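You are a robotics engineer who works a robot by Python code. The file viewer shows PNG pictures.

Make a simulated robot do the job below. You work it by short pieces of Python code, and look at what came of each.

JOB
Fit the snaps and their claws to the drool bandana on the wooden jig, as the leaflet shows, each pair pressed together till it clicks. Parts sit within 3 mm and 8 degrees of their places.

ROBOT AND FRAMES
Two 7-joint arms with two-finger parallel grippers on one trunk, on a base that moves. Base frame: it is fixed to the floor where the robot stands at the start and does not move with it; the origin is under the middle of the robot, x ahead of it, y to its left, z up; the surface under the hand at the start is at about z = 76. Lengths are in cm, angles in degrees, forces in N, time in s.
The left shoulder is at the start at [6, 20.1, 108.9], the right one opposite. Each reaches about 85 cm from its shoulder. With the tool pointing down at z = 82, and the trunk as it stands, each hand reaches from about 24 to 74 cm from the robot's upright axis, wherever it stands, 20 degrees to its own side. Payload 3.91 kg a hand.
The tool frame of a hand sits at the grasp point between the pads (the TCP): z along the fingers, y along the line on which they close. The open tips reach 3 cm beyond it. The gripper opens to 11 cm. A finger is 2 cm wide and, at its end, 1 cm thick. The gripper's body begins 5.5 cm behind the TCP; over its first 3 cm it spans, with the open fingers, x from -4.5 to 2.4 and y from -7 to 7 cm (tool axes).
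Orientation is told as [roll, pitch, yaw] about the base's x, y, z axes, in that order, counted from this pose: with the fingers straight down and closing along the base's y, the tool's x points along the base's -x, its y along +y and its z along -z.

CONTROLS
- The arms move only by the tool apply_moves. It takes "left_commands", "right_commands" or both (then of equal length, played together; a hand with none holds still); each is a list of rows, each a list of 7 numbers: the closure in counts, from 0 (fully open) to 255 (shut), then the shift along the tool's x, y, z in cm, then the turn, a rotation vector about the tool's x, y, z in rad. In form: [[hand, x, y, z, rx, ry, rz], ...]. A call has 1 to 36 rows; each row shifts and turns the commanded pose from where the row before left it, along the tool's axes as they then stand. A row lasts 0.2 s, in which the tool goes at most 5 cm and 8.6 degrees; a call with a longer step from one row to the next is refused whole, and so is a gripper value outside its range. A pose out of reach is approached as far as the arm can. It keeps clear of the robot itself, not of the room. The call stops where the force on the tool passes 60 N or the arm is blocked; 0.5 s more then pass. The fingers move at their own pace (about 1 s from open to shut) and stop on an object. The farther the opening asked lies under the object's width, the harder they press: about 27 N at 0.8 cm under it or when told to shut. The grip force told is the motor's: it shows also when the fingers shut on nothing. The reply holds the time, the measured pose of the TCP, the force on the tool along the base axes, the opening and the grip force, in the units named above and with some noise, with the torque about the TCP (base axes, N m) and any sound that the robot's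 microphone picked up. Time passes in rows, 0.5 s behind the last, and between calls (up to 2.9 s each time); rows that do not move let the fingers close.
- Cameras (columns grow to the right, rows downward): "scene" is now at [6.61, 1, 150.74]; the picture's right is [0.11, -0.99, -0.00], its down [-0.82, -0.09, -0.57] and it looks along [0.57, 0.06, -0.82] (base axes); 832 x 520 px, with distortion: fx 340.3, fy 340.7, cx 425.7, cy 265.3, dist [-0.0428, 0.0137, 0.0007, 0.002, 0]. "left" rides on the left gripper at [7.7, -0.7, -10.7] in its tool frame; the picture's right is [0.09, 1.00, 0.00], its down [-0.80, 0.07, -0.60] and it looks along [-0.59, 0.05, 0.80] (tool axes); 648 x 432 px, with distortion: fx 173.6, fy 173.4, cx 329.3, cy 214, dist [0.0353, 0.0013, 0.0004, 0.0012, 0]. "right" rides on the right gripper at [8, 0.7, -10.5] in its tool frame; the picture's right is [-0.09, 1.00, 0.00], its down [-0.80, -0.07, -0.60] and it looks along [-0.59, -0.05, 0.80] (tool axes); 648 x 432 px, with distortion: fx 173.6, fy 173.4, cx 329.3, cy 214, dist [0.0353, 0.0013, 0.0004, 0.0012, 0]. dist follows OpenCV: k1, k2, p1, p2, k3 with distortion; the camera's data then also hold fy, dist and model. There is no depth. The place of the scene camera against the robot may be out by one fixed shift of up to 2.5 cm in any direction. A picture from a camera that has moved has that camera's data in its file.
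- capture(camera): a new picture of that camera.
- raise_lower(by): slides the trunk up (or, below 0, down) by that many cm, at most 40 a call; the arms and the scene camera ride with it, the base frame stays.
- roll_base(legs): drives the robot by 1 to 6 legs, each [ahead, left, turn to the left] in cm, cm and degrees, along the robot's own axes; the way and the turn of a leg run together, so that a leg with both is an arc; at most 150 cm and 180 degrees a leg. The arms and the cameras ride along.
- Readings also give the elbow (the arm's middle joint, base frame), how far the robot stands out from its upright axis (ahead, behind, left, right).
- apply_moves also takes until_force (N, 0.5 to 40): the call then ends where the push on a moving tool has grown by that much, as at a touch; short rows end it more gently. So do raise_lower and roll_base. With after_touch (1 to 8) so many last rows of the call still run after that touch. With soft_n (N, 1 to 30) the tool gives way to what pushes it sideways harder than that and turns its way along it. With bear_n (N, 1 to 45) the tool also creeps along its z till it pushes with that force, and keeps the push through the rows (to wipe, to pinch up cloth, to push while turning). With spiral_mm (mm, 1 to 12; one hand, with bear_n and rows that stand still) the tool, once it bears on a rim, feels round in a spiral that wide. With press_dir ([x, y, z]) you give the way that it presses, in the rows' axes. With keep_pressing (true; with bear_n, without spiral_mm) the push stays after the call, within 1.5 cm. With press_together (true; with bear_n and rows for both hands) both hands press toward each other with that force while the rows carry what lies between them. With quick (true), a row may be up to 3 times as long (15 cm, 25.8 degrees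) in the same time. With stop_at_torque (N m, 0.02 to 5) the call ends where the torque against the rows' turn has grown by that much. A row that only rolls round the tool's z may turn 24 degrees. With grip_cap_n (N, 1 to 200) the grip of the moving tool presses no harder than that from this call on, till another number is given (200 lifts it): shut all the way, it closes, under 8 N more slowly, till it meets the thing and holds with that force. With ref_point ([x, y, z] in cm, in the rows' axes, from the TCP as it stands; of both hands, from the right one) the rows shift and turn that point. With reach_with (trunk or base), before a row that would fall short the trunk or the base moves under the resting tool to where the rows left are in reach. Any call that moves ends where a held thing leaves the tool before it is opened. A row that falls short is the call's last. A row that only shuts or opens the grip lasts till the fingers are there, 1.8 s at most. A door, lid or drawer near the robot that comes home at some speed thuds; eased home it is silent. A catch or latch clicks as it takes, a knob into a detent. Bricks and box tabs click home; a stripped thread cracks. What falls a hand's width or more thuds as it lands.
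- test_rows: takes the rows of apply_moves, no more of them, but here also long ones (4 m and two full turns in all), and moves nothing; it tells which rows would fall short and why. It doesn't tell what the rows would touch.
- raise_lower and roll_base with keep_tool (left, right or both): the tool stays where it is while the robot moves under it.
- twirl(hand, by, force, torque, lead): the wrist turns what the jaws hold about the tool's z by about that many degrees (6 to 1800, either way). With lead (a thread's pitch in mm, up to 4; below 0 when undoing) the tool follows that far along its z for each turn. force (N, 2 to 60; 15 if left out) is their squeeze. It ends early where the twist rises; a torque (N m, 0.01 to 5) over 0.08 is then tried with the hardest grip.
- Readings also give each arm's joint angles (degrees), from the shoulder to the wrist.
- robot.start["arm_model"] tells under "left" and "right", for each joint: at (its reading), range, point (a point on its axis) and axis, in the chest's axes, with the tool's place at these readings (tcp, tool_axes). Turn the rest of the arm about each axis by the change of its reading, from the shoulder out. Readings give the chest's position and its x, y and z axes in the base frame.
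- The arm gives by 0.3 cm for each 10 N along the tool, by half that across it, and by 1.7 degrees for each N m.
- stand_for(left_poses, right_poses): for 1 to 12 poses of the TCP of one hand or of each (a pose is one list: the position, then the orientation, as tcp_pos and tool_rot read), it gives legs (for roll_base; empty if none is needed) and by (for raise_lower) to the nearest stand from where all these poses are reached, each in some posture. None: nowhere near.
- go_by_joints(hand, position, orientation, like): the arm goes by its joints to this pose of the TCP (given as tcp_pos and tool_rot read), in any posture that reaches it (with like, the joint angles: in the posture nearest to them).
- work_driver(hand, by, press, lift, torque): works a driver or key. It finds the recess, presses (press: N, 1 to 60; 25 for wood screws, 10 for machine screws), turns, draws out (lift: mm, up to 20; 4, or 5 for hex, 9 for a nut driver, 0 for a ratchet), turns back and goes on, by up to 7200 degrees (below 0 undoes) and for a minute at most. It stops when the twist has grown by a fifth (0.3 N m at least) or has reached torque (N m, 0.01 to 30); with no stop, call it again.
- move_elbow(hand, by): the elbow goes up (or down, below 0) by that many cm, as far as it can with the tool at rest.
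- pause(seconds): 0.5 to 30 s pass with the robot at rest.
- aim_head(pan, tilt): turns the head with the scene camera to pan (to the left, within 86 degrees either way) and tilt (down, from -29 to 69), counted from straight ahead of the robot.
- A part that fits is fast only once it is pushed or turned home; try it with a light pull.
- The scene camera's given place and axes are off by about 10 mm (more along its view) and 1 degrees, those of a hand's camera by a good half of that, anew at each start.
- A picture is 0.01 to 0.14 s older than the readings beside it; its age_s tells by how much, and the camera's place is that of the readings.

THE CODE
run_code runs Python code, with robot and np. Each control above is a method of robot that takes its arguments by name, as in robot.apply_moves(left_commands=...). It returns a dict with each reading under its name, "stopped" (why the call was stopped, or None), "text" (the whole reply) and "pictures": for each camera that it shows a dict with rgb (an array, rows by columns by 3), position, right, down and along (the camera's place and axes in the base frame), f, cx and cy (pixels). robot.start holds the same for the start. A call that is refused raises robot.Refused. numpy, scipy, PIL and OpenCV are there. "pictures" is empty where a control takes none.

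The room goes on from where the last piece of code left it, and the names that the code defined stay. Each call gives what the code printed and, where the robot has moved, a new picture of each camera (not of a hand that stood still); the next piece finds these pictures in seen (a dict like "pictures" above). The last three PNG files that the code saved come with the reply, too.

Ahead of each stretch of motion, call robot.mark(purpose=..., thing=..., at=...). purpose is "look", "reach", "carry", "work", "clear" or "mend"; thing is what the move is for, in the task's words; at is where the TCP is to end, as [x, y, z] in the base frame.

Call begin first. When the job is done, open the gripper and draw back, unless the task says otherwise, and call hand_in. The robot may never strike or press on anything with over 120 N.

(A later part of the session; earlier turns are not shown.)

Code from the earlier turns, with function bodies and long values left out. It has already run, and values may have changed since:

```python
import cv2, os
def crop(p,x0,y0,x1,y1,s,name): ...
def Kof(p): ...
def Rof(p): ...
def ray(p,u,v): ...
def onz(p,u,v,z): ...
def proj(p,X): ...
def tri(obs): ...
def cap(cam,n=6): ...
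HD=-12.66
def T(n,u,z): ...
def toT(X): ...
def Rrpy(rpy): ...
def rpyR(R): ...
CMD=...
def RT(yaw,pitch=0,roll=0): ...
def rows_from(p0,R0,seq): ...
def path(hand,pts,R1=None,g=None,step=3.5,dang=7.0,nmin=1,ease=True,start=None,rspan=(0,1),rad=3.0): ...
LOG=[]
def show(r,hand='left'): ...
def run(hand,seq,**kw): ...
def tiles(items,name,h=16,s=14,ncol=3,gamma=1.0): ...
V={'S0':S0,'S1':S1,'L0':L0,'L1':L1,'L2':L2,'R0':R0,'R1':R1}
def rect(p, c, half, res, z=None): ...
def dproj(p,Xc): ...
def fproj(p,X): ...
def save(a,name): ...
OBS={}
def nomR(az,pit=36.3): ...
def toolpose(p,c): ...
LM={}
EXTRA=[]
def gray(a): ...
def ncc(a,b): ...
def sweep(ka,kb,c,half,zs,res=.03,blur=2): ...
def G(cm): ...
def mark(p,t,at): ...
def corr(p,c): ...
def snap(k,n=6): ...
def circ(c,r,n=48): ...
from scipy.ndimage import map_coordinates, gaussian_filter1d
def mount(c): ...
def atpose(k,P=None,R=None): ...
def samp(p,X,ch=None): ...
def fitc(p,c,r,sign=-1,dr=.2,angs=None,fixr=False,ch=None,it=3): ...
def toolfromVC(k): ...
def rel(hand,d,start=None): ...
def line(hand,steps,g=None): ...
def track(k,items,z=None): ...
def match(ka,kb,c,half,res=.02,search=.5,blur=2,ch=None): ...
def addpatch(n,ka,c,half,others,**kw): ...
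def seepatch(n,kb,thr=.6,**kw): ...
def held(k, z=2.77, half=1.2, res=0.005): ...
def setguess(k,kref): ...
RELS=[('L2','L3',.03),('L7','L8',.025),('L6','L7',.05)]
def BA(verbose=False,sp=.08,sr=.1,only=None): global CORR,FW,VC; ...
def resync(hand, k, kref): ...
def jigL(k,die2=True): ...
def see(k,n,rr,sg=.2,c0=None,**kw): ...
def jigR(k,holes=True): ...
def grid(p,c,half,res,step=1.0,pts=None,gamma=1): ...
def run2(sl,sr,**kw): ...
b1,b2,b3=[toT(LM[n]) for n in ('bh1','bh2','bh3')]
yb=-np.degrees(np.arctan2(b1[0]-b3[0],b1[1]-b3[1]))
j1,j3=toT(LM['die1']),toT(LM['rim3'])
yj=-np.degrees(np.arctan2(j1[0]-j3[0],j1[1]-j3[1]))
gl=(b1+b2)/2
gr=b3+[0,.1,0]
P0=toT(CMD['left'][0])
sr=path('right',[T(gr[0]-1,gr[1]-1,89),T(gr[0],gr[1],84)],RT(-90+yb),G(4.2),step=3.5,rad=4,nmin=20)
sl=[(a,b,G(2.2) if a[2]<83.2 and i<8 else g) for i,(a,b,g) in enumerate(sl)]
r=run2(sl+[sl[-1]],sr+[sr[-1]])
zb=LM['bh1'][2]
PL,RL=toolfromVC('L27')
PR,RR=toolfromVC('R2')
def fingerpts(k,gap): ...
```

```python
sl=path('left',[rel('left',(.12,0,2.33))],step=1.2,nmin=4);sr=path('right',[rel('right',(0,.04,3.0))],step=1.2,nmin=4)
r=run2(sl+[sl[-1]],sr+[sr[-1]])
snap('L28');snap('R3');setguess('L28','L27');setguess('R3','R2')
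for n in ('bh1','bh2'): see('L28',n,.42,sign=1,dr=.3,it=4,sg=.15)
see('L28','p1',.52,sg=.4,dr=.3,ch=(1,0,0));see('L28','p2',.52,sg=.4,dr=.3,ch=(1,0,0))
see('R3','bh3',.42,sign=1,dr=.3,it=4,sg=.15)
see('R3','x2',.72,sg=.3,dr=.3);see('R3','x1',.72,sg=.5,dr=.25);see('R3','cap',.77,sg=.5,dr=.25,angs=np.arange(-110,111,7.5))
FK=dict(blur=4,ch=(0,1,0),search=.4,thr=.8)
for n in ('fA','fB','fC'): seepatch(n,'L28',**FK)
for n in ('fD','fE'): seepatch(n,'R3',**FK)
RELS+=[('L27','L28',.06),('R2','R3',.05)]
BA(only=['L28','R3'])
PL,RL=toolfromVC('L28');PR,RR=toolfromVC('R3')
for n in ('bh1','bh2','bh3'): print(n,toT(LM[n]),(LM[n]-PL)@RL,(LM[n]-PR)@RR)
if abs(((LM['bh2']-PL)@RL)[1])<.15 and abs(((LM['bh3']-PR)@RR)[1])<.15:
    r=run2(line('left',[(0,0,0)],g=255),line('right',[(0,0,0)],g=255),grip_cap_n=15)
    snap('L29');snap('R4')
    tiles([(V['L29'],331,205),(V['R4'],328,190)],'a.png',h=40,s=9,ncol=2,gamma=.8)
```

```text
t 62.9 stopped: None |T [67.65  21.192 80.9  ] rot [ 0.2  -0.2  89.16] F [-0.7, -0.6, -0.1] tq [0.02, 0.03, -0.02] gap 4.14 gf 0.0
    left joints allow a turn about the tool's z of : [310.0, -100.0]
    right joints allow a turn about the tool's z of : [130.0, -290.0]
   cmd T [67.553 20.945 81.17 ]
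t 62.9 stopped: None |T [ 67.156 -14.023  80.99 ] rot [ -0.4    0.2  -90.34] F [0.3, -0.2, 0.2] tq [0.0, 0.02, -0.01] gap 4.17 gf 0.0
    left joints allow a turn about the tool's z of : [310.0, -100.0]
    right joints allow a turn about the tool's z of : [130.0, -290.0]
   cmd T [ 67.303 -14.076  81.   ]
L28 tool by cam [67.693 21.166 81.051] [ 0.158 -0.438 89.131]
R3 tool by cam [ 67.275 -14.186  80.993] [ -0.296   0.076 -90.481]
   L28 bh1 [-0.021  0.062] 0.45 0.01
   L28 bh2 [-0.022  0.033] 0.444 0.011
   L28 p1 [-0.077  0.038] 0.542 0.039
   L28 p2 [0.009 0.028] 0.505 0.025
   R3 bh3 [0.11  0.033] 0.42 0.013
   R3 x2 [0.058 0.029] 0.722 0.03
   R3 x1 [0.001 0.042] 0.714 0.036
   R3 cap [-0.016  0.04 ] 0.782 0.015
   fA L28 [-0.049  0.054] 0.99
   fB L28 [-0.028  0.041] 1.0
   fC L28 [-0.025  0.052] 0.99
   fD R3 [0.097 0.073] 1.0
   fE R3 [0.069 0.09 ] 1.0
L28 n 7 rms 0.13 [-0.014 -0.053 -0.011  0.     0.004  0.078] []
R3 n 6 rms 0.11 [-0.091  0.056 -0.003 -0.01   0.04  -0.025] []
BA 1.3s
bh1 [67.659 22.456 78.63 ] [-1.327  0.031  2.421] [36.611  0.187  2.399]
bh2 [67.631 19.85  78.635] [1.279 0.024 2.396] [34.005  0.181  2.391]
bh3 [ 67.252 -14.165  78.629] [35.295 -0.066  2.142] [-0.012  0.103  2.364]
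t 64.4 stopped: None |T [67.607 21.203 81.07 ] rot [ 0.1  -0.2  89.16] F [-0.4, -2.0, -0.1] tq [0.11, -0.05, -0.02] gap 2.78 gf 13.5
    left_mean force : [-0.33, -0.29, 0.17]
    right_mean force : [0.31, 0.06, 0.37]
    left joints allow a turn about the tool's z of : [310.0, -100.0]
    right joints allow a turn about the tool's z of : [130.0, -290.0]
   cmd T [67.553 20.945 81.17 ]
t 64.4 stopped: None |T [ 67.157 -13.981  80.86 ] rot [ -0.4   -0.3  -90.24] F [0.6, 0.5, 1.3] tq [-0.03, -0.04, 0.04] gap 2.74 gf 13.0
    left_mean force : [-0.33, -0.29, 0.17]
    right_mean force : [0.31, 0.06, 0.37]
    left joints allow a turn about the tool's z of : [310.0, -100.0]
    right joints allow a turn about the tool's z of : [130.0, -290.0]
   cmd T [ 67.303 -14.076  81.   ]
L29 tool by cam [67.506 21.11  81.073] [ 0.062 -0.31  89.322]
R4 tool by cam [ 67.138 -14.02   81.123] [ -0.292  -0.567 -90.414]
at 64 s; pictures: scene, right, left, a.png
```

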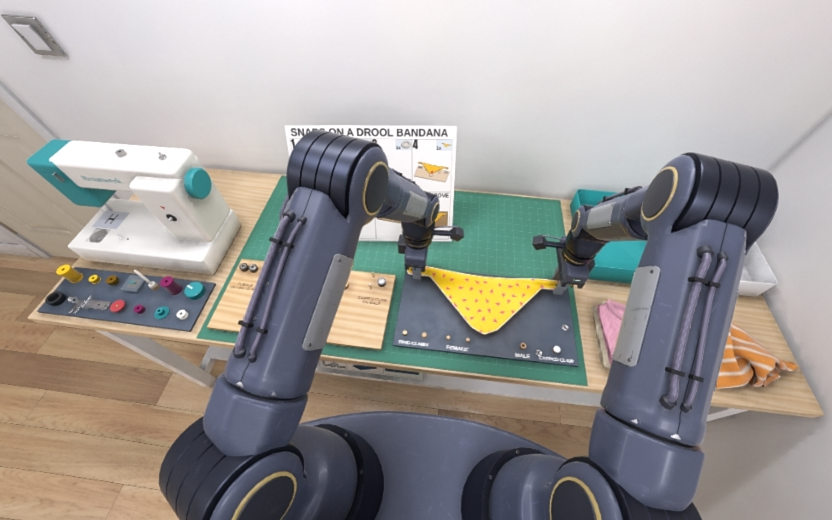

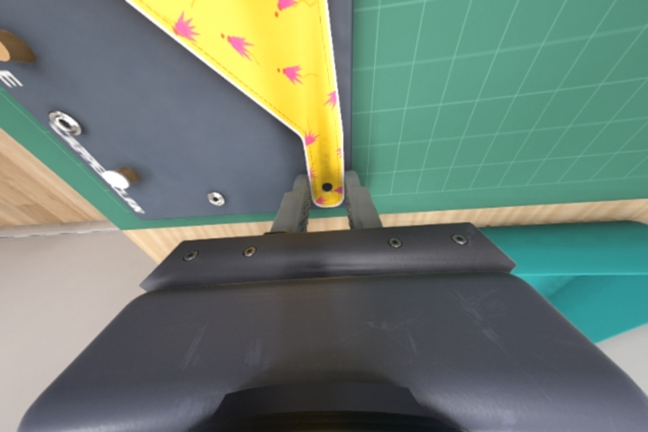

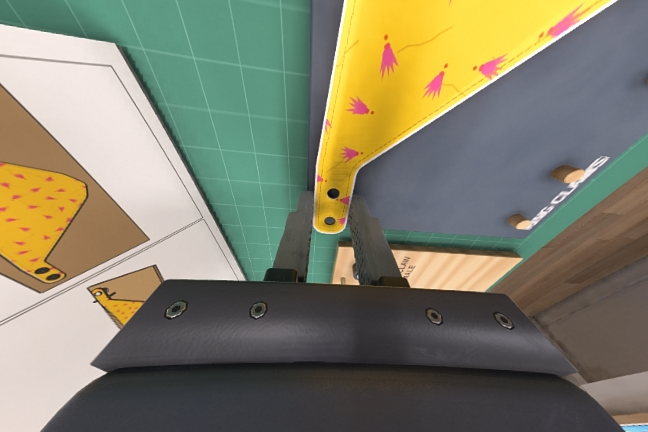

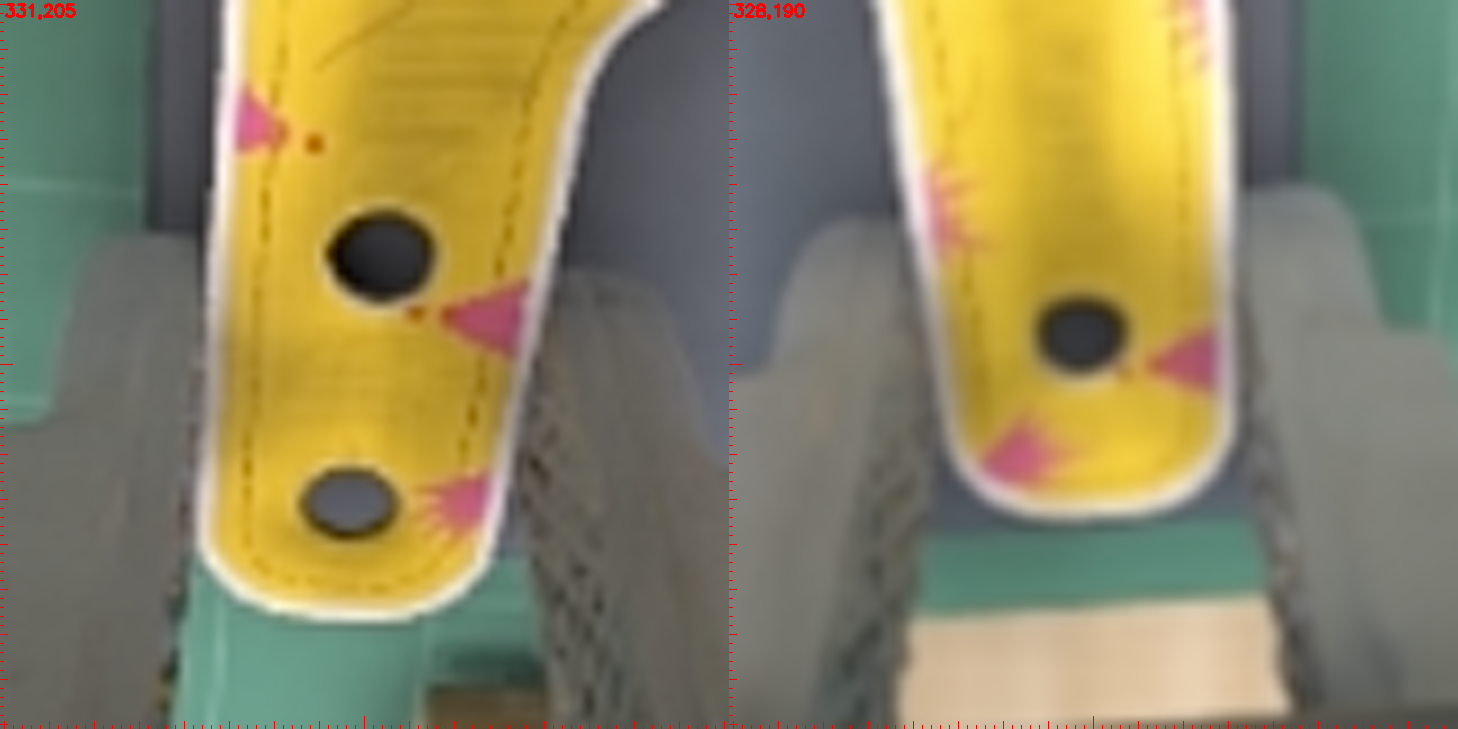

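```python
def inhand(k,c_tool,rr,**kw):
    q=atpose(k,np.zeros(3),RT(0));c,ra,e=fitc(q,RT(0)@np.array(c_tool,float),rr,**kw);return c@RT(0),round(ra,3),round(e,3)
HK=dict(sign=1,dr=.25,it=4)
H1=inhand('L29',(-1.327,0,2.42),.44,**HK)[0];H2=inhand('L29',(1.279,0,2.396),.44,**HK)[0];H3=inhand('R4',(0,0,2.364),.42,**HK)[0];print(H1,H2,H3)
def pxshift(ka,kb,uv,h=14,s=6):
    u,v=uv;A=V[ka]['rgbf'][v-h:v+h+1,u-h:u+h+1,1];B=V[kb]['rgbf'][v-h-s:v+h+s+1,u-h-s:u+h+s+1,1]
    M=cv2.matchTemplate(cv2.resize(B,None,fx=5,fy=5,interpolation=2),cv2.resize(A,None,fx=5,fy=5,interpolation=2),cv2.TM_CCOEFF_NORMED);i,j=np.unravel_index(M.argmax(),M.shape);return round(j/5-s,1),round(i/5-s,1),round(float(M.max()),2)
def both(offs,step=2.5,rad=2,hold=1,**kw):
    sl=path('left',[CMD['left'][0]+o for o in offs],step=step,rad=rad);sr=path('right',[CMD['right'][0]+o for o in offs],step=step,rad=rad)
    return run2(sl+[sl[-1]]*hold,sr+[sr[-1]]*hold,**kw)
mark("carry","drool bandana",(LM['die1']+LM['die2'])/2+[0,0,2.8])
r=both([T(0,0,3.2)],step=1.2,hold=0)
snap('L30');snap('R5')
print([pxshift('L29','L30',uv) for uv in ((388,60),(434,84),(359,106))],[pxshift('R4','R5',uv) for uv in ((292,74),(239,45))])
```

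```text
[-1.321 -0.023  2.42 ] [ 1.289 -0.012  2.396] [ 0.008 -0.008  2.364]
t 65.5 stopped: None |T [67.615 21.122 84.3  ] rot [ 0.   -0.2  89.36] F [0.2, -2.8, -0.9] tq [0.02, -0.02, 0.01] gap 2.78 gf 13.3
    left joints allow a turn about the tool's z of : [310.0, -100.0]
    right joints allow a turn about the tool's z of : [130.0, -290.0]
   cmd T [67.553 20.945 84.37 ]
t 65.5 stopped: None |T [ 67.161 -13.909  84.2  ] rot [ -0.3   -0.1  -90.44] F [-0.1, 2.7, -0.4] tq [0.04, 0.0, 0.04] gap 2.74 gf 12.2
    left joints allow a turn about the tool's z of : [310.0, -100.0]
    right joints allow a turn about the tool's z of : [130.0, -290.0]
   cmd T [ 67.303 -14.076  84.2  ]
L30 tool by cam [67.577 21.1   84.239] [ 0.035 -0.282 89.377]
R5 tool by cam [ 67.154 -14.052  84.433] [ -0.273  -0.423 -90.419]
[(np.float64(0.0), np.float64(0.0), 1.0), (np.float64(0.0), np.float64(0.0), 1.0), (np.float64(0.0), np.float64(0.0), 1.0)] [(np.float64(0.0), np.float64(0.0), 1.0), (np.float64(0.4), np.float64(0.2), 1.0)]
at 66 s; pictures: scene, right, left
```

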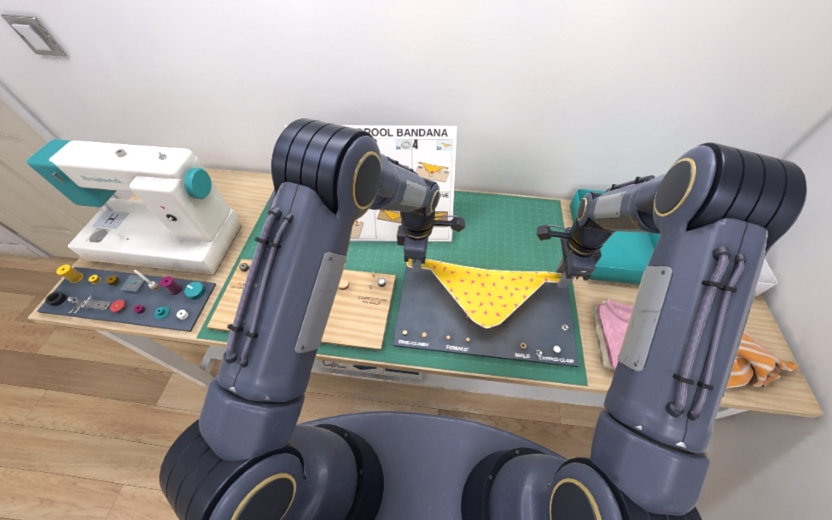

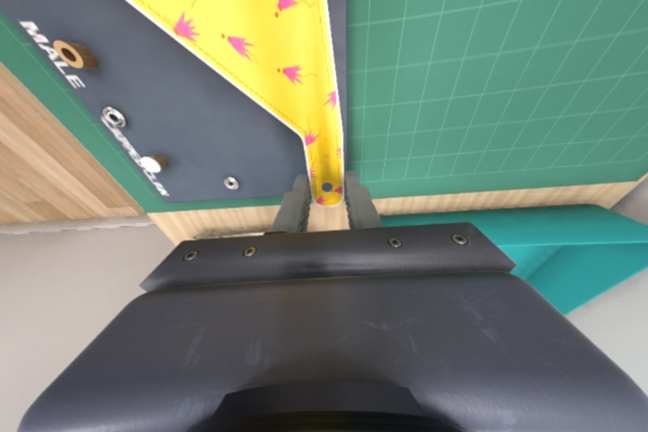

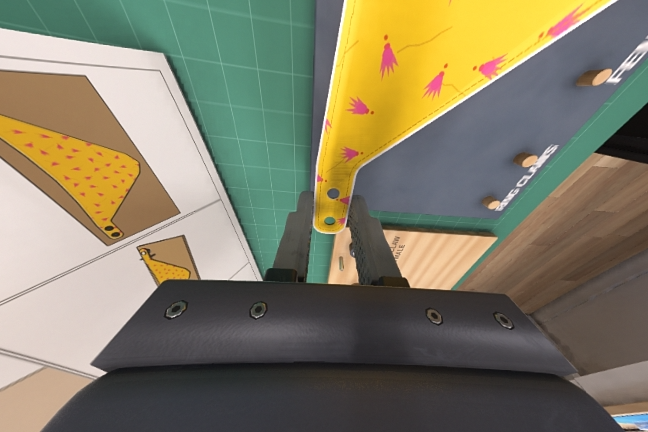

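```python
dL=(LM['die1']+LM['die2'])/2-(LM['bh1']+LM['bh2'])/2;dR=LM['rim3']-LM['bh3'];print(toT(dL),toT(dR))
dl=T(toT(dL)[0],toT(dL)[1]-.02,0);dr_=T(toT(dR)[0]+.05,toT(dL)[1]+.04,0)
sl=path('left',[CMD['left'][0]+dl,CMD['left'][0]+dl-[0,0,1.3]],step=2.2,rad=1.5);sr=path('right',[CMD['right'][0]+dr_,CMD['right'][0]+dr_-[0,0,1.3]],step=2.2,rad=1.5,nmin=len(sl))
assert len(sl)==len(sr)
r=run2(sl+[sl[-1]],sr+[sr[-1]])
snap('L31');snap('R6')
print([pxshift('L29','L31',uv) for uv in ((388,60),(434,84),(359,106))],[pxshift('R4','R6',uv) for uv in ((292,74),(239,45))])
tiles([(V['L31'],331,205),(V['R6'],328,180)],'a.png',h=40,s=9,ncol=2,gamma=.8)
```

```text
[-3.834 43.916 -0.098] [-3.832 43.985 -0.072]
t 70.7 stopped: None |T [63.852 65.158 82.96 ] rot [-0.2   0.   89.26] F [0.1, 1.7, 1.5] tq [-0.1, -0.1, -0.04] gap 2.78 gf 13.6
    left joints allow a turn about the tool's z of : [260.0, -140.0]
    right joints allow a turn about the tool's z of : [60.0, -330.0]
   cmd T [63.719 64.841 83.07 ]
t 70.7 stopped: None |T [63.375 30.05  82.71 ] rot [ -0.3   -0.2  -90.64] F [0.2, -1.5, -2.1] tq [-0.11, 0.13, -0.01] gap 2.74 gf 12.8
    left joints allow a turn about the tool's z of : [260.0, -140.0]
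    right joints allow a turn about the tool's z of : [60.0, -330.0]
   cmd T [63.522 29.88  82.9  ]
L31 tool by cam [63.805 65.078 82.994] [-0.199 -0.046 89.256]
R6 tool by cam [63.477 30.014 83.028] [ -0.307  -0.384 -90.684]
[(np.float64(-1.0), np.float64(0.0), 0.99), (np.float64(-1.2), np.float64(-0.4), 0.99), (np.float64(-0.8), np.float64(-0.2), 0.99)] [(np.float64(-1.0), np.float64(0.4), 1.0), (np.float64(-1.0), np.float64(1.0), 0.99)]
at 71 s; pictures: scene, right, left, a.png
```

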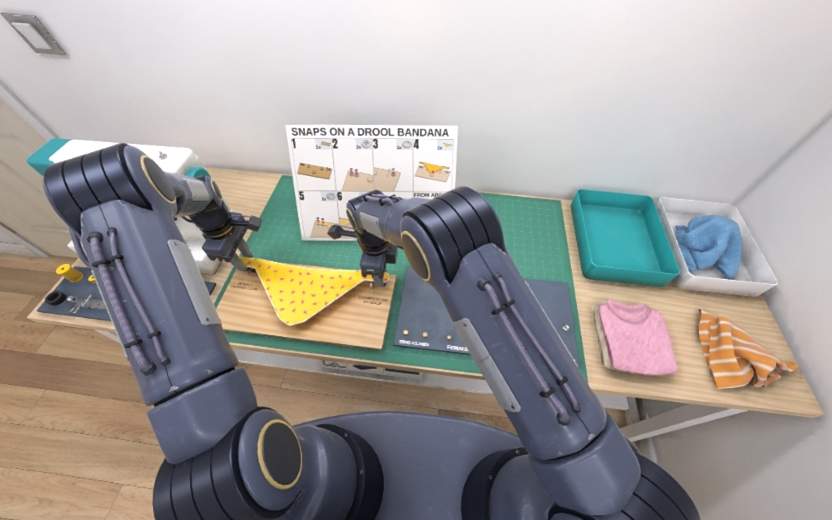

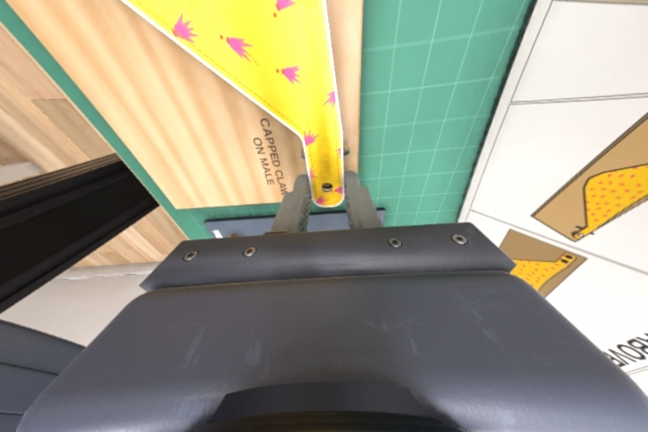

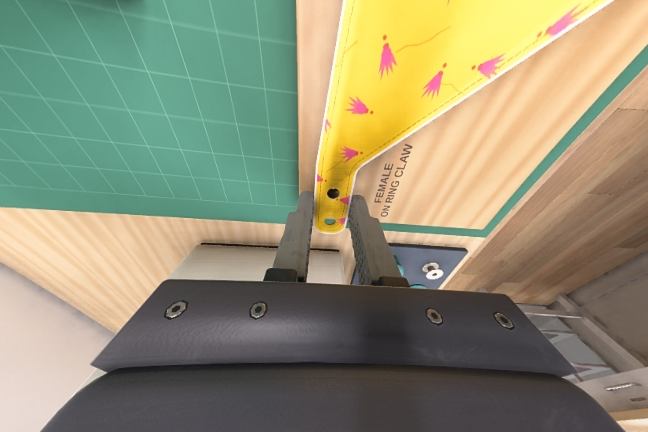

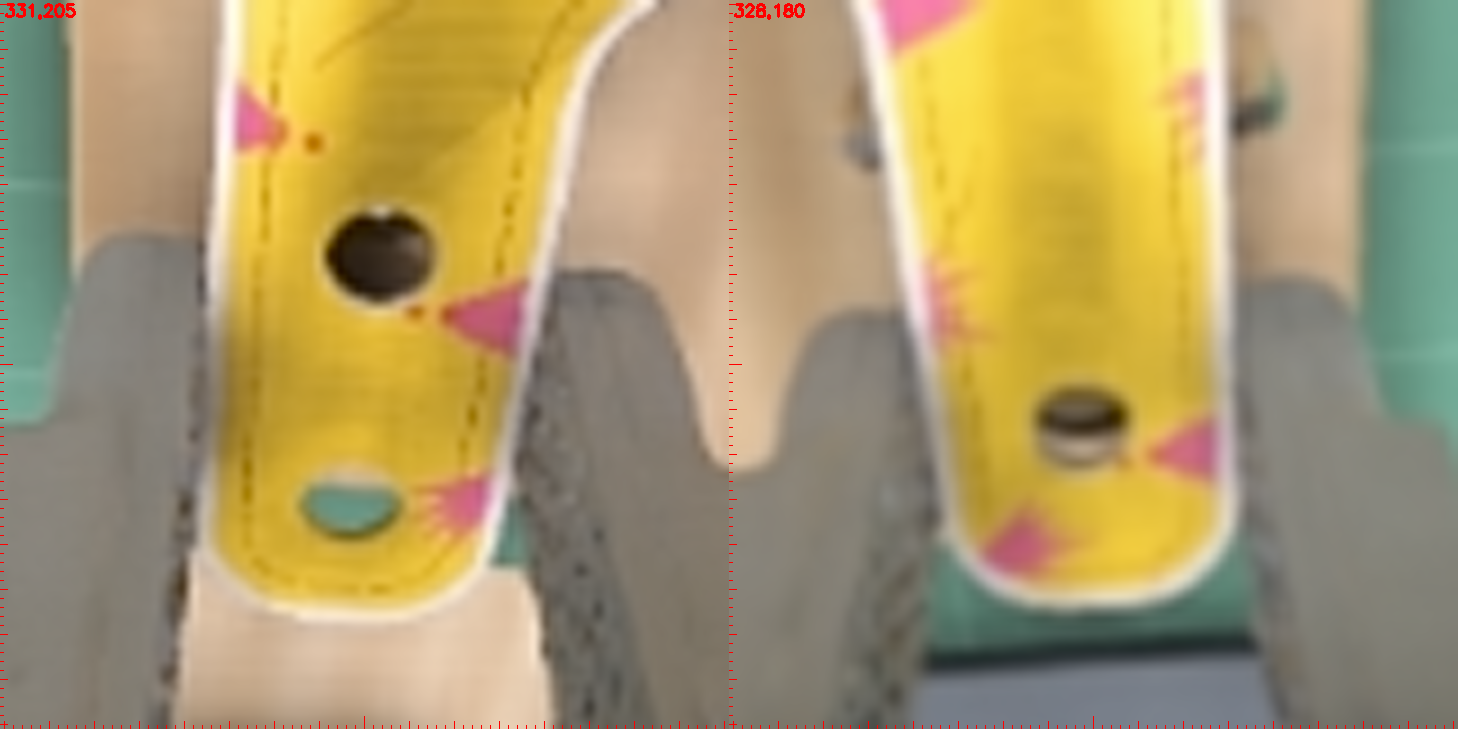

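```python
save(np.vstack([np.hstack([grid(VC[k],(73,64,76.2),(5,7),.02) for k in ('L18','L31')]),np.hstack([grid(VC[k],(72,33,76.2),(5,7),.02) for k in ('R6','L26')])]),'a.png')
ks=('L8','L9','L10','L15','L18','L31')
tiles([(V[k],*fproj(VC[k],LM['jigFL']),fproj(VC[k],LM['jigFL'])) for k in ks]+[(V['R6'],*fproj(VC['R6'],LM['jigFR']),fproj(VC['R6'],LM['jigFR']))],'b.png',h=10,s=14,ncol=4)
```

```text
at 71 s; pictures: a.png, b.png
```

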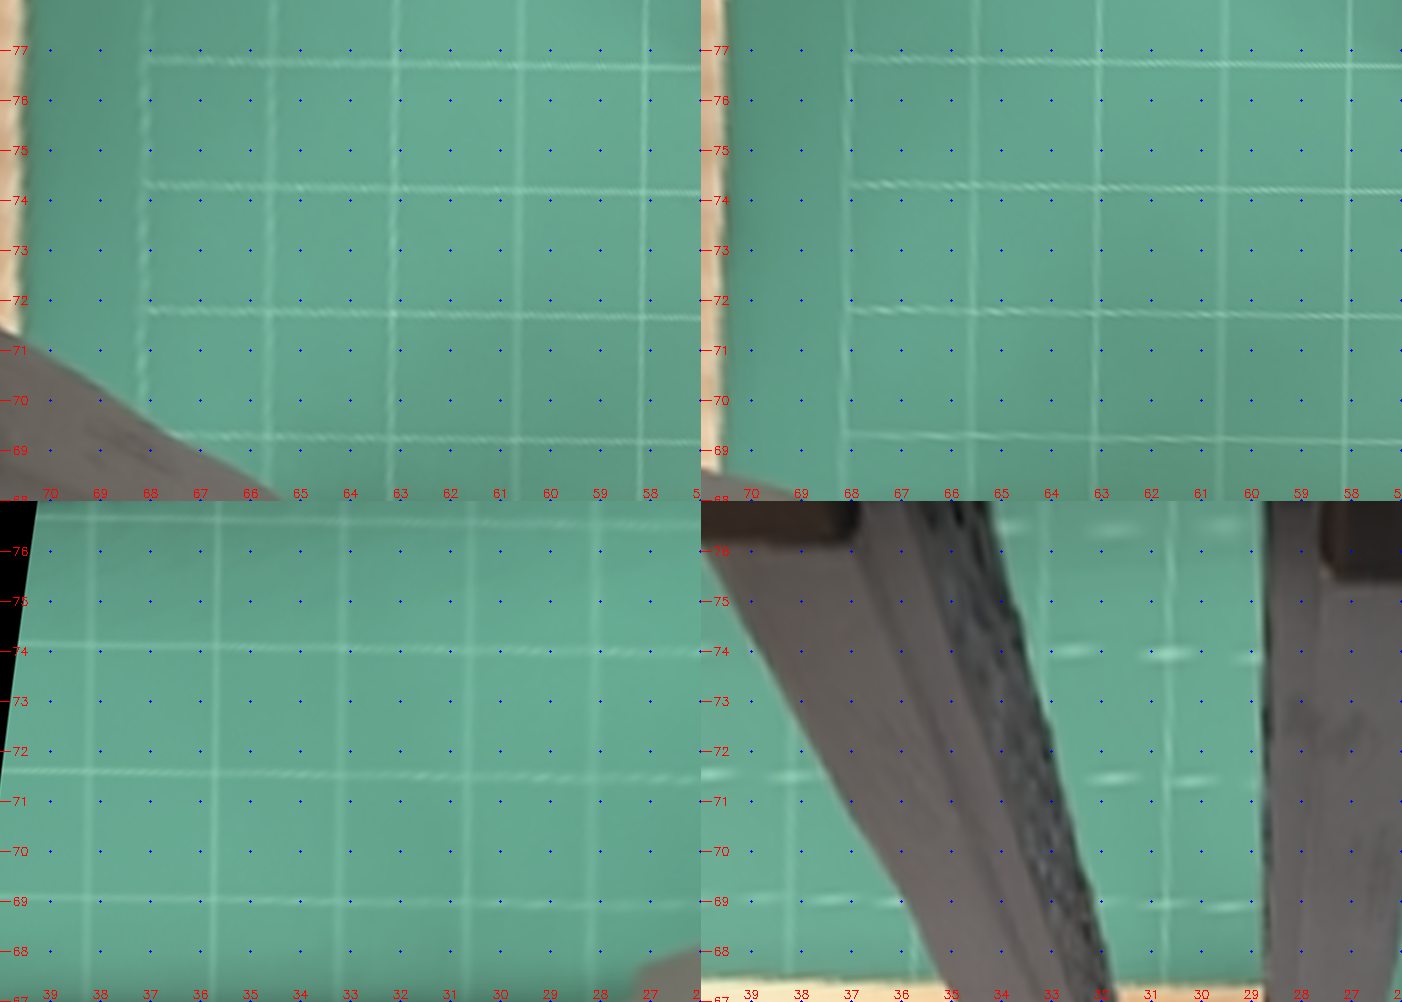

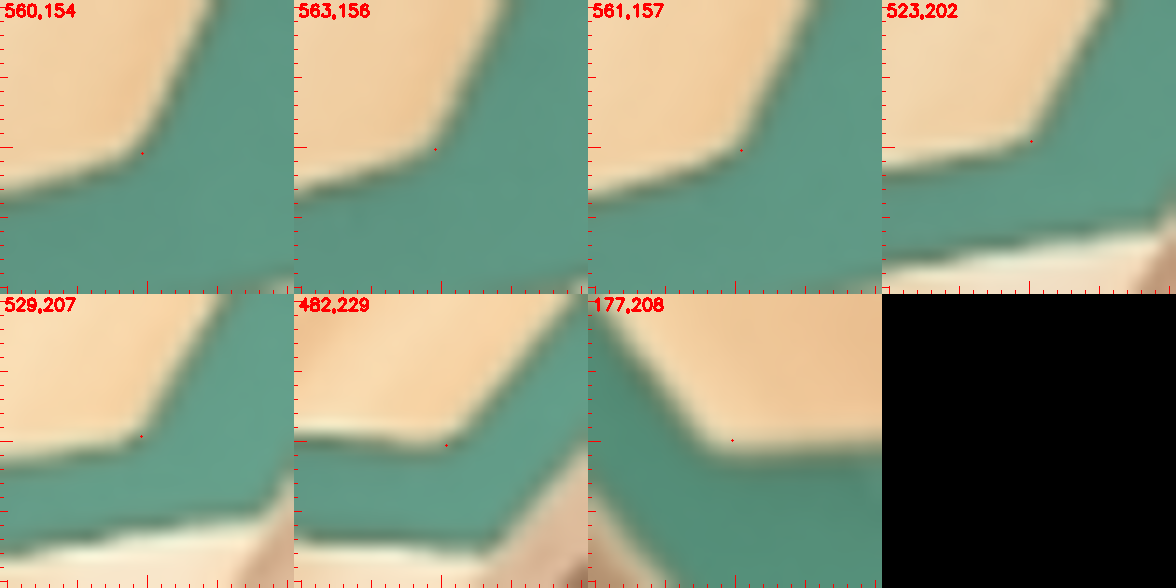

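```python
def cross(k,c):
    res=.02;c=np.array(c,float)
    for _ in range(2):
        a=rect(VC[k],c,1.0,res);g=a.mean(-1);m=g.shape[0]//2
        if ((a[...,1]-a[...,0])<25).mean()>.002: return None
        out=[]
        for ax in (1,0):
            pr=g.mean(ax);pr=-gaussian_filter1d(pr,4,order=2,mode='nearest');i=pr[m-22:m+23].argmax()+m-22
            out.append((i+.5*(pr[i-1]-pr[i+1])/(pr[i-1]-2*pr[i]+pr[i+1])-m)*res)
        c[:2]-=out
    return c
GRID={}
def gpos(i,j): return np.array([71.75+2.5*i+.0085*2.5*j,63.13+2.5*j-.0085*2.5*i,76.2])
def seegrid(k,ijs,sg=.25):
    o=[]
    for i,j in ijs:
        n='g%d_%d'%(i,j);c0=toT(LM[n]) if n in LM else gpos(i,j);c=cross(k,c0)
        if c is None or np.abs(c-c0).max()>.4: continue
        LM.setdefault(n,T(*c0));GRID[n]=(i,j);OBS[(k,n)]=(fproj(VC[k],T(*c)),sg);o.append(np.round((c-c0)[:2],2).tolist())
    print('   grid',k,o)
GL=[(-1,1),(-1,-1),(-1,-3),(2,1),(2,-2)];GR=[(-1,-14),(-1,-12),(-1,-10),(2,-14),(2,-11),(0,-17)]
for k in ('L7','L8','L9','L10','L15','L18','L31'): seegrid(k,GL)
for k in ('R6','L23','L24','L26','L27','L28'): seegrid(k,GR,.25 if k=='R6' else .4)
def gridcon(L):
    ns=[n for n in GRID if n in L];X=toT(np.array([L[n] for n in ns]));w=np.array([complex(*GRID[n]) for n in ns]);z=X[:,0]+1j*X[:,1]
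    w=w-w.mean();z=z-z.mean();e=z-w*(np.vdot(w,z)/np.vdot(w,w));u=X[:,1]-X[:,1].mean();h=X[:,2]-X[:,2].mean()
    return np.r_[e.real,e.imag,h-u*(u@h)/(u@u)]/.015
EXTRA.append(gridcon)
for n in ('txtL1','txtL2','bob'): seepatch(n,'L31',blur=3)
for k,uv in (('L8',(559.3,154.6)),('L10',(561.4,157.3)),('L18',(528.4,206.9)),('L31',(482.7,229.4))): OBS[(k,'jigFL')]=(np.array(uv),.4)
OBS[('R6','jigFR')]=(np.array([175.0,209.1]),.4)
addpatch('txtR3','L23',(57.7,31.3,LM['txtR'][2]),(.55,2.4),['L24','L26','L22','R6'],blur=3)
seepatch('txtR1','R6',blur=3)
BA(only=['L7','L10','L18','L23','L26','L31','R6']);print(CORR)
def offs(kl,kr):
    PL,RL=toolfromVC(kl);PR,RR=toolfromVC(kr)
    o=[toT(LM['die1']-(PL+RL@H1)),toT(LM['die2']-(PL+RL@H2)),toT(LM['rim3']-(PR+RR@H3))]
    print('die - hole:',*o,'span',np.linalg.norm(PL+RL@H1-PR-RR@H3),np.linalg.norm(LM['die1']-LM['rim3']));return o
print(inhand('L31',H1,.44,ch=(1,0,-1),**HK),inhand('L31',H2,.44,ch=(1,0,-1),**HK),inhand('R6',H3,.42,ch=(1,0,-1),**HK))
o=offs('L31','R6')
```

```text
grid L7 [[0.03, 0.02], [0.0, 0.04], [-0.02, 0.07], [0.05, -0.01], [0.01, 0.02]]
   grid L8 [[0.05, 0.04], [0.03, 0.05], [0.01, 0.08], [0.09, 0.02], [0.05, 0.03]]
   grid L9 [[0.03, 0.02], [0.01, 0.04], [-0.02, 0.08], [0.05, 0.0], [0.0, 0.03]]
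   grid L10 [[0.03, 0.01], [-0.0, 0.04], [-0.03, 0.08], [0.04, -0.01], [-0.01, 0.02]]
   grid L15 [[-0.01, 0.01], [-0.03, 0.04], [-0.06, 0.09], [-0.04, -0.03], [-0.08, 0.02]]
   grid L18 [[-0.02, 0.04], [-0.05, 0.08], [-0.0, -0.01], [-0.04, 0.02]]
   grid L31 [[0.02, -0.04], [-0.0, -0.02], [-0.04, 0.01], [0.03, -0.05], [-0.01, -0.04]]
   grid R6 [[-0.02, 0.04], [0.0, 0.08], [0.04, 0.11], [0.09, 0.01]]
   grid L23 [[0.01, 0.08]]
   grid L24 [[-0.02, 0.1]]
   grid L26 [[0.01, 0.08]]
   grid L27 [[-0.07, 0.13], [-0.0, 0.11], [-0.03, 0.14], [-0.08, 0.08]]
   grid L28 [[-0.05, 0.16], [-0.0, 0.22], [0.0, 0.13]]
   txtL1 L31 [-0.01  -0.045] 0.96
   txtL2 L31 [-0.014 -0.058] 0.93
   bob L31 [-0.038 -0.024] 0.99
   txtR3 L24 [-0.001  0.003] 0.99
   txtR3 L26 [0.003 0.008] 0.98
   txtR3 L22 [-0.006 -0.007] 0.94
   txtR3 R6 [-0.067 -0.028] 0.94
   txtR1 R6 [-0.03  -0.011] 0.81
L10 n 12 rms 0.06 [-0.057  0.003  0.106 -0.027  0.     0.086] []
L18 n 10 rms 0.03 [-0.062 -0.045  0.07  -0.003  0.008  0.062] []
L23 n 15 rms 0.09 [ 0.032  0.034  0.05   0.025  0.01  -0.08 ] []
L26 n 11 rms 0.09 [-0.114 -0.089 -0.03  -0.     0.032  0.014] []
L31 n 9 rms 0.08 [ 0.036  0.047 -0.011  0.032  0.003  0.029] []
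L7 n 13 rms 0.09 [ 0.044  0.01  -0.005  0.026  0.097 -0.037] []
R6 n 7 rms 0.12 [-0.034 -0.022 -0.117  0.017 -0.014 -0.001] []
BA 1.4s
{'S': array([ 0.835,  0.084, -0.424, -0.204,  0.997, -0.016]), 'L': array([-0.412, -0.91 ,  1.613,  0.389,  1.132,  0.143]), 'R': array([-0.006,  1.039,  0.682, -0.304,  0.875, -0.056])}
(array([-1.288, -0.019,  2.42 ]), np.float64(0.401), 0.021) (array([ 1.246, -0.012,  2.396]), np.float64(0.46), 0.008) (array([-0.06 , -0.019,  2.364]), np.float64(0.459), 0.01)
die - hole: [-0.039 -0.077 -2.069] [-0.021 -0.054 -2.089] [-0.028 -0.17  -1.983] span 36.48121268042129 36.574435401481466
at 71 s; pictures: none, as the robot has not moved
```

```python
H1=inhand('L29',H1,.44,**HK)[0];H2=inhand('L29',H2,.44,**HK)[0];H3=inhand('R4',H3,.42,**HK)[0];print(H1,H2,H3)
o=offs('L31','R6')
def both2(dl,dr,n=3,hold=1,**kw):
    sl=path('left',[CMD['left'][0]+T(*dl)],nmin=n);sr=path('right',[CMD['right'][0]+T(*dr)],nmin=n)
    return run2(sl+[sl[-1]]*hold,sr+[sr[-1]]*hold,**kw)
ol=(o[0]+o[1])/2
r=both2((ol[0],ol[1],-1.13),(o[2][0],ol[1]-.03,-1.03),n=4,until_force=6)
def look2(kl,kr,pl,pr):
    snap(kl);snap(kr);setguess(kl,pl);setguess(kr,pr)
    seegrid(kl,GL);seegrid(kr,GR)
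    for n in ('txtL1','txtL2','bob'): seepatch(n,kl,blur=3)
    for n in ('txtR1','txtR3'): seepatch(n,kr,blur=3)
    BA(only=[kl,kr])
    tiles([(V[kl],331,207),(V[kr],327,177)],'a.png',h=32,s=11,ncol=2,gamma=.8)
    return offs(kl,kr)
o=look2('L32','R7','L31','R6')
```

```text
[-1.321 -0.028  2.42 ] [ 1.283 -0.018  2.396] [ 0.009 -0.013  2.364]
die - hole: [-0.043 -0.077 -2.069] [-0.028 -0.06  -2.09 ] [-0.023 -0.171 -1.983] span 36.4808244078784 36.574435401481466
t 72.0 stopped: None |T [63.656 65.165 81.75 ] rot [-0.1   0.2  89.36] F [1.4, 4.4, 1.5] tq [-0.1, -0.09, 0.04] gap 2.78 gf 13.7
    left joints allow a turn about the tool's z of : [260.0, -140.0]
    right joints allow a turn about the tool's z of : [60.0, -330.0]
   cmd T [63.684 64.772 81.94 ]
t 72.0 stopped: None |T [63.358 30.036 81.87 ] rot [ -0.2   -0.2  -90.54] F [-1.1, -3.4, -0.7] tq [-0.1, 0.12, 0.0] gap 2.74 gf 13.0
    left joints allow a turn about the tool's z of : [260.0, -140.0]
    right joints allow a turn about the tool's z of : [60.0, -330.0]
   cmd T [63.499 29.782 81.87 ]
L32 tool by cam [63.693 65.082 81.882] [-0.218 -0.036 89.339]
R7 tool by cam [63.254 29.807 82.073] [ -0.262  -0.355 -90.55 ]
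   grid L32 [[0.12, -0.04], [0.1, -0.04], [0.08, -0.03], [0.11, -0.06], [0.08, -0.05]]
   grid R7 [[-0.01, -0.01], [0.0, -0.05], [0.02, -0.09], [-0.04, -0.03]]
   txtL1 L32 [ 0.148 -0.031] 0.95
   txtL2 L32 [ 0.147 -0.027] 0.97
   bob L32 [ 0.186 -0.027] 0.98
   txtR1 R7 [ 0.094 -0.033] 0.82
   txtR3 R7 [ 0.076 -0.019] 0.95
L32 n 8 rms 0.06 [-0.006  0.014  0.013 -0.006  0.046  0.072] []
R7 n 6 rms 0.06 [ 0.121  0.076 -0.057  0.047 -0.035 -0.016] []
BA 1.2s
die - hole: [ 0.118 -0.039 -0.963] [ 0.127 -0.023 -0.986] [ 0.05  -0.116 -1.052] span 36.501022286355386 36.57818922647031
at 72 s; pictures: scene, right, left, a.png
```

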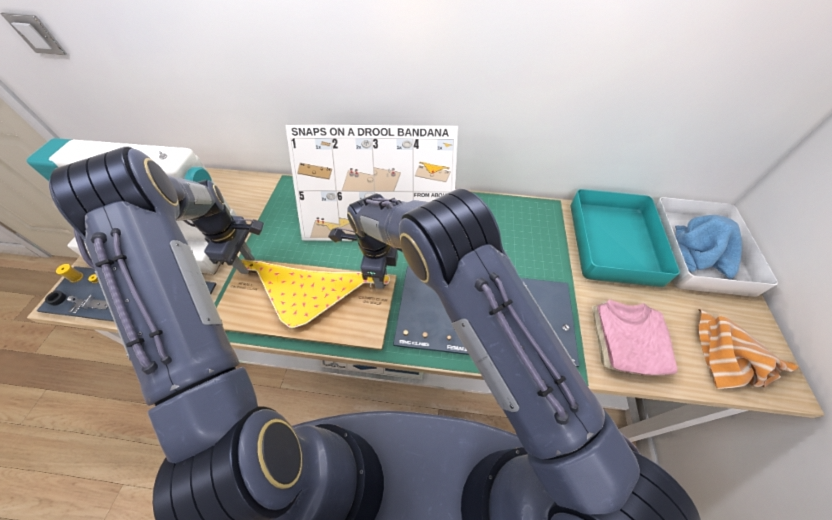

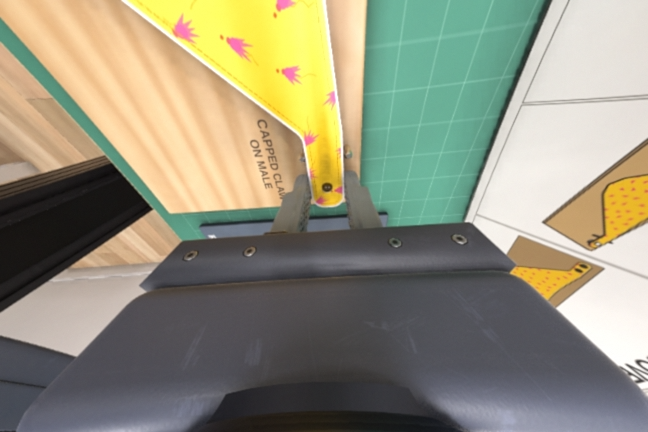

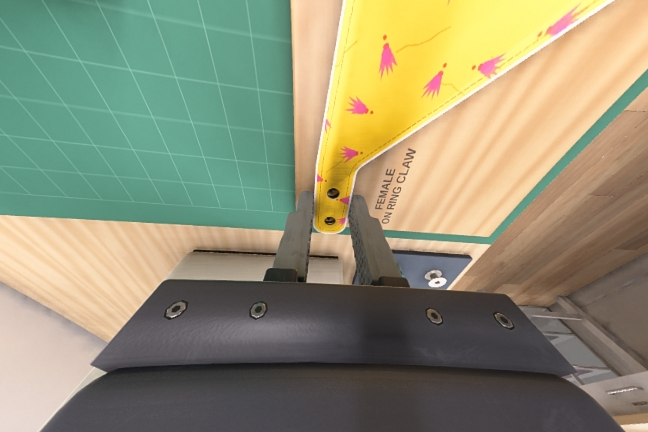

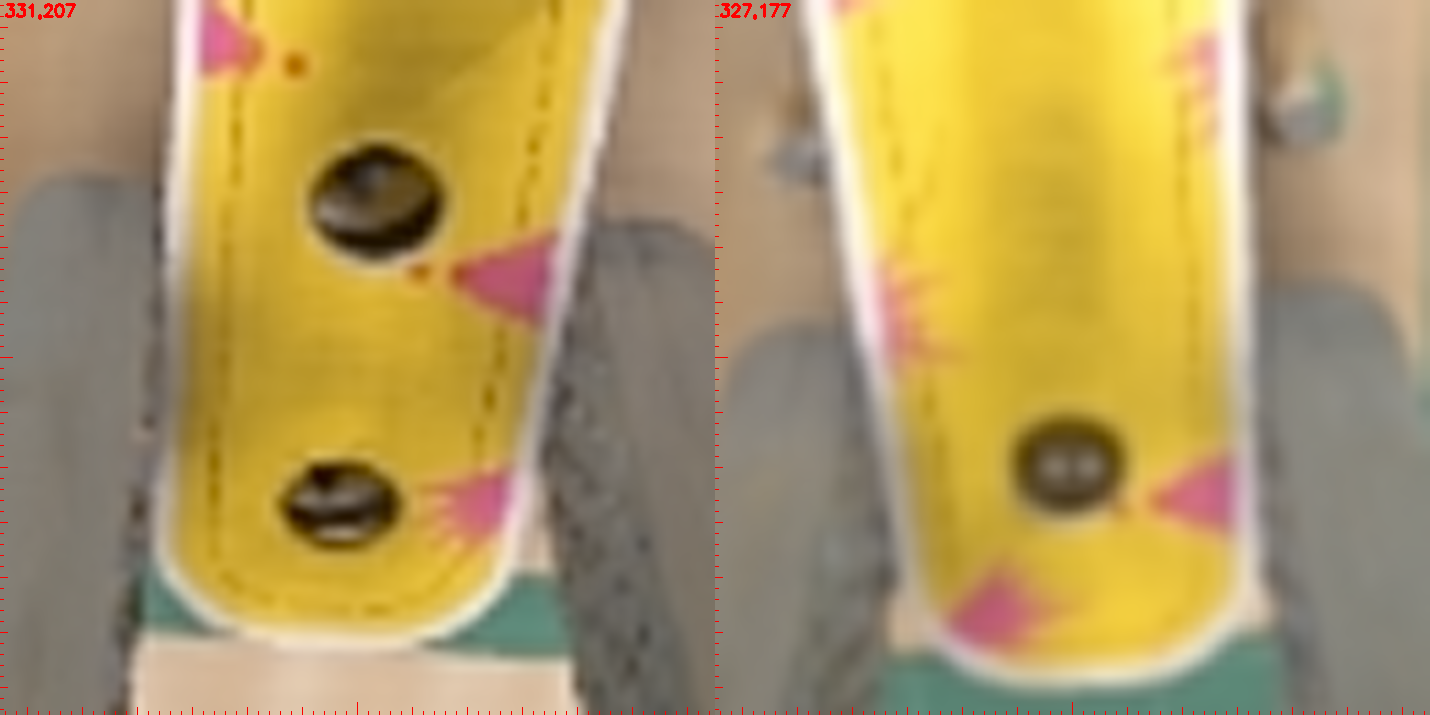

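```python
r=both2((.12,.025,-.1),(.04,-.09,-.17),n=1,hold=2)
o=look2('L33','R8','L32','R7')
```

```text
t 73.5 stopped: None |T [63.757 65.034 81.88 ] rot [ 0.    0.   89.36] F [0.2, 1.2, 0.0] tq [0.0, -0.09, 0.02] gap 2.78 gf 13.3
    left_mean force : [0.03, 1.11, 0.1]
    right_mean force : [-0.43, -0.71, -0.42]
    left joints allow a turn about the tool's z of : [260.0, -140.0]
    right joints allow a turn about the tool's z of : [60.0, -330.0]
   cmd T [63.804 64.797 81.84 ]
t 73.5 stopped: None |T [63.526 29.787 81.72 ] rot [ -0.2    0.   -90.54] F [0.2, 0.1, -1.4] tq [-0.05, 0.13, 0.0] gap 2.74 gf 13.0
    left_mean force : [0.03, 1.11, 0.1]
    right_mean force : [-0.43, -0.71, -0.42]
    left joints allow a turn about the tool's z of : [260.0, -140.0]
    right joints allow a turn about the tool's z of : [60.0, -330.0]
   cmd T [63.539 29.692 81.7  ]
L33 tool by cam [63.878 64.907 81.702] [-0.033 -0.315 89.315]
R8 tool by cam [63.484 29.627 81.902] [ -0.167  -0.212 -90.607]
   grid L33 [[-0.01, 0.22], [-0.0, 0.22], [0.01, 0.22], [-0.0, 0.23], [0.02, 0.23]]
   grid R8 [[-0.06, 0.1], [-0.08, 0.11], [-0.07, 0.1], [-0.05, 0.11]]
   txtL1 L33 [0.009 0.209] 0.96
   txtL2 L33 [0.003 0.212] 0.97
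   bob L33 [0.067 0.133] 0.98
   txtR1 R8 [-0.064  0.096] 0.84
   txtR3 R8 [-0.085  0.099] 0.95
L33 n 8 rms 0.06 [-0.074 -0.007  0.101 -0.054 -0.039  0.057] []
R8 n 6 rms 0.06 [-0.007  0.072 -0.059  0.046  0.013 -0.006] []
BA 2.2s
die - hole: [-0.015  0.17  -0.882] [-0.004  0.185 -0.893] [-0.053  0.087 -0.872] span 36.504251272455 36.58797835761399
at 73 s; pictures: scene, a.png
```

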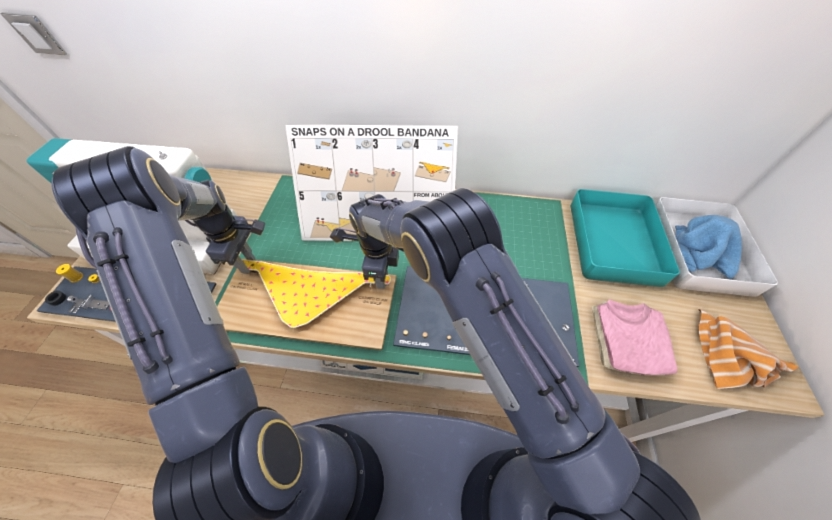

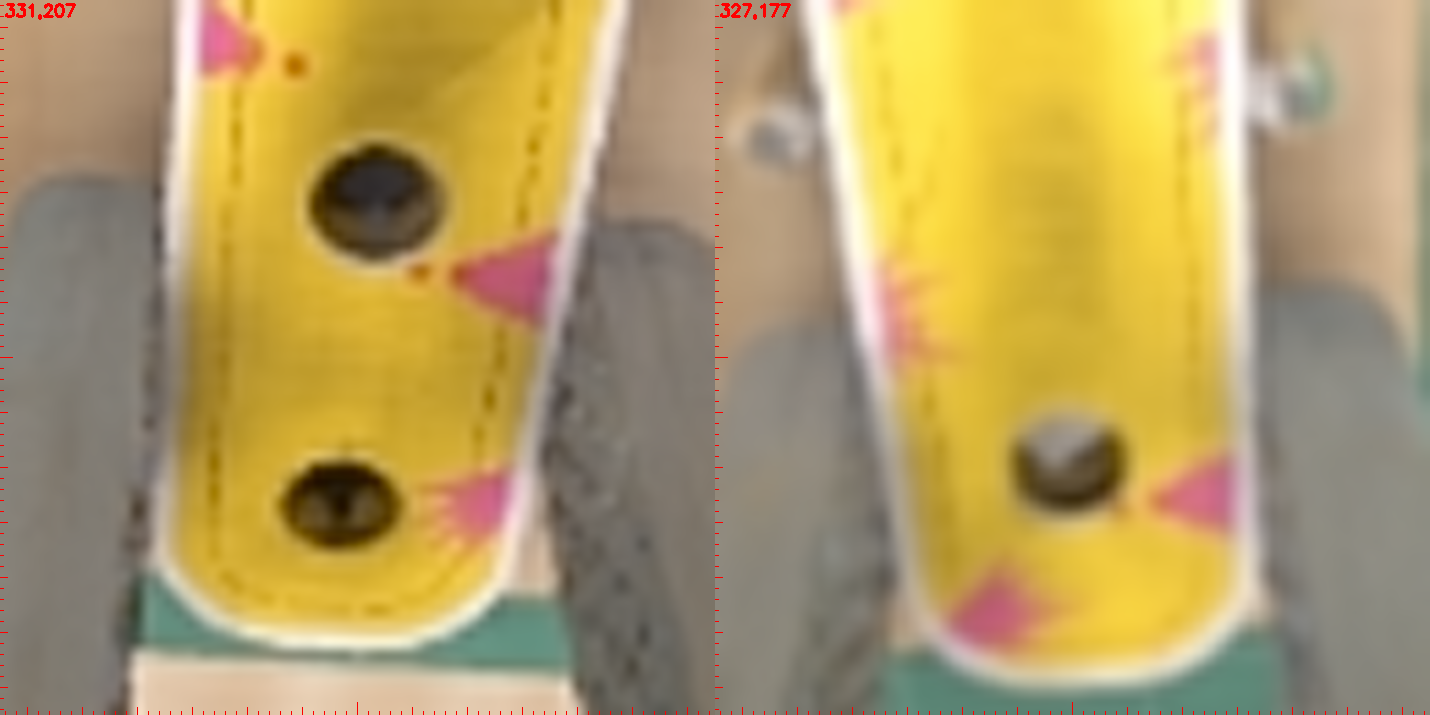

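```python
r=both2((-.005,.17,-.03),(-.04,.15,-.03),n=1,hold=2)
o=look2('L34','R9','L33','R8')
```

```text
t 74.2 stopped: None |T [63.873 65.112 81.7  ] rot [-0.1   0.   89.36] F [0.7, 1.6, -0.4] tq [-0.06, -0.12, 0.0] gap 2.78 gf 13.7
    left_mean force : [0.1, 1.34, -0.13]
    right_mean force : [0.25, -1.19, -0.62]
    left joints allow a turn about the tool's z of : [260.0, -140.0]
    right joints allow a turn about the tool's z of : [60.0, -330.0]
   cmd T [63.799 64.967 81.81 ]
t 74.2 stopped: None |T [63.484 29.839 81.67 ] rot [ -0.2   -0.1  -90.64] F [-0.6, -1.2, 0.0] tq [-0.06, 0.12, -0.05] gap 2.74 gf 13.4
    left_mean force : [0.1, 1.34, -0.13]
    right_mean force : [0.25, -1.19, -0.62]
    left joints allow a turn about the tool's z of : [260.0, -140.0]
    right joints allow a turn about the tool's z of : [60.0, -330.0]
   cmd T [63.499 29.842 81.67 ]
L34 tool by cam [63.803 65.116 81.771] [-0.094 -0.167 89.331]
R9 tool by cam [63.478 29.914 81.842] [ -0.192  -0.281 -90.649]
   grid L34 [[-0.01, 0.05], [-0.01, 0.03], [-0.0, 0.03], [0.01, 0.06], [0.0, 0.04]]
   grid R9 [[-0.02, 0.01], [-0.03, 0.01], [-0.02, 0.0], [-0.02, 0.01]]
   txtL1 L34 [-0.028  0.034] 0.97
   txtL2 L34 [-0.023  0.017] 0.97
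   bob L34 [-0.097  0.095] 0.97
   txtR1 R9 [-0.004 -0.   ] 0.86
   txtR3 R9 [-0.02   0.001] 0.94
L34 n 8 rms 0.03 [-0.    -0.07  -0.025 -0.029  0.014 -0.02 ] []
R9 n 6 rms 0.04 [-0.037 -0.031 -0.014  0.005  0.029 -0.01 ] []
BA 2.4s
die - hole: [-0.027  0.016 -0.824] [-0.013  0.032 -0.842] [-0.033 -0.076 -0.868] span 36.499528049028335 36.591356888239055
at 74 s; pictures: scene, a.png
```

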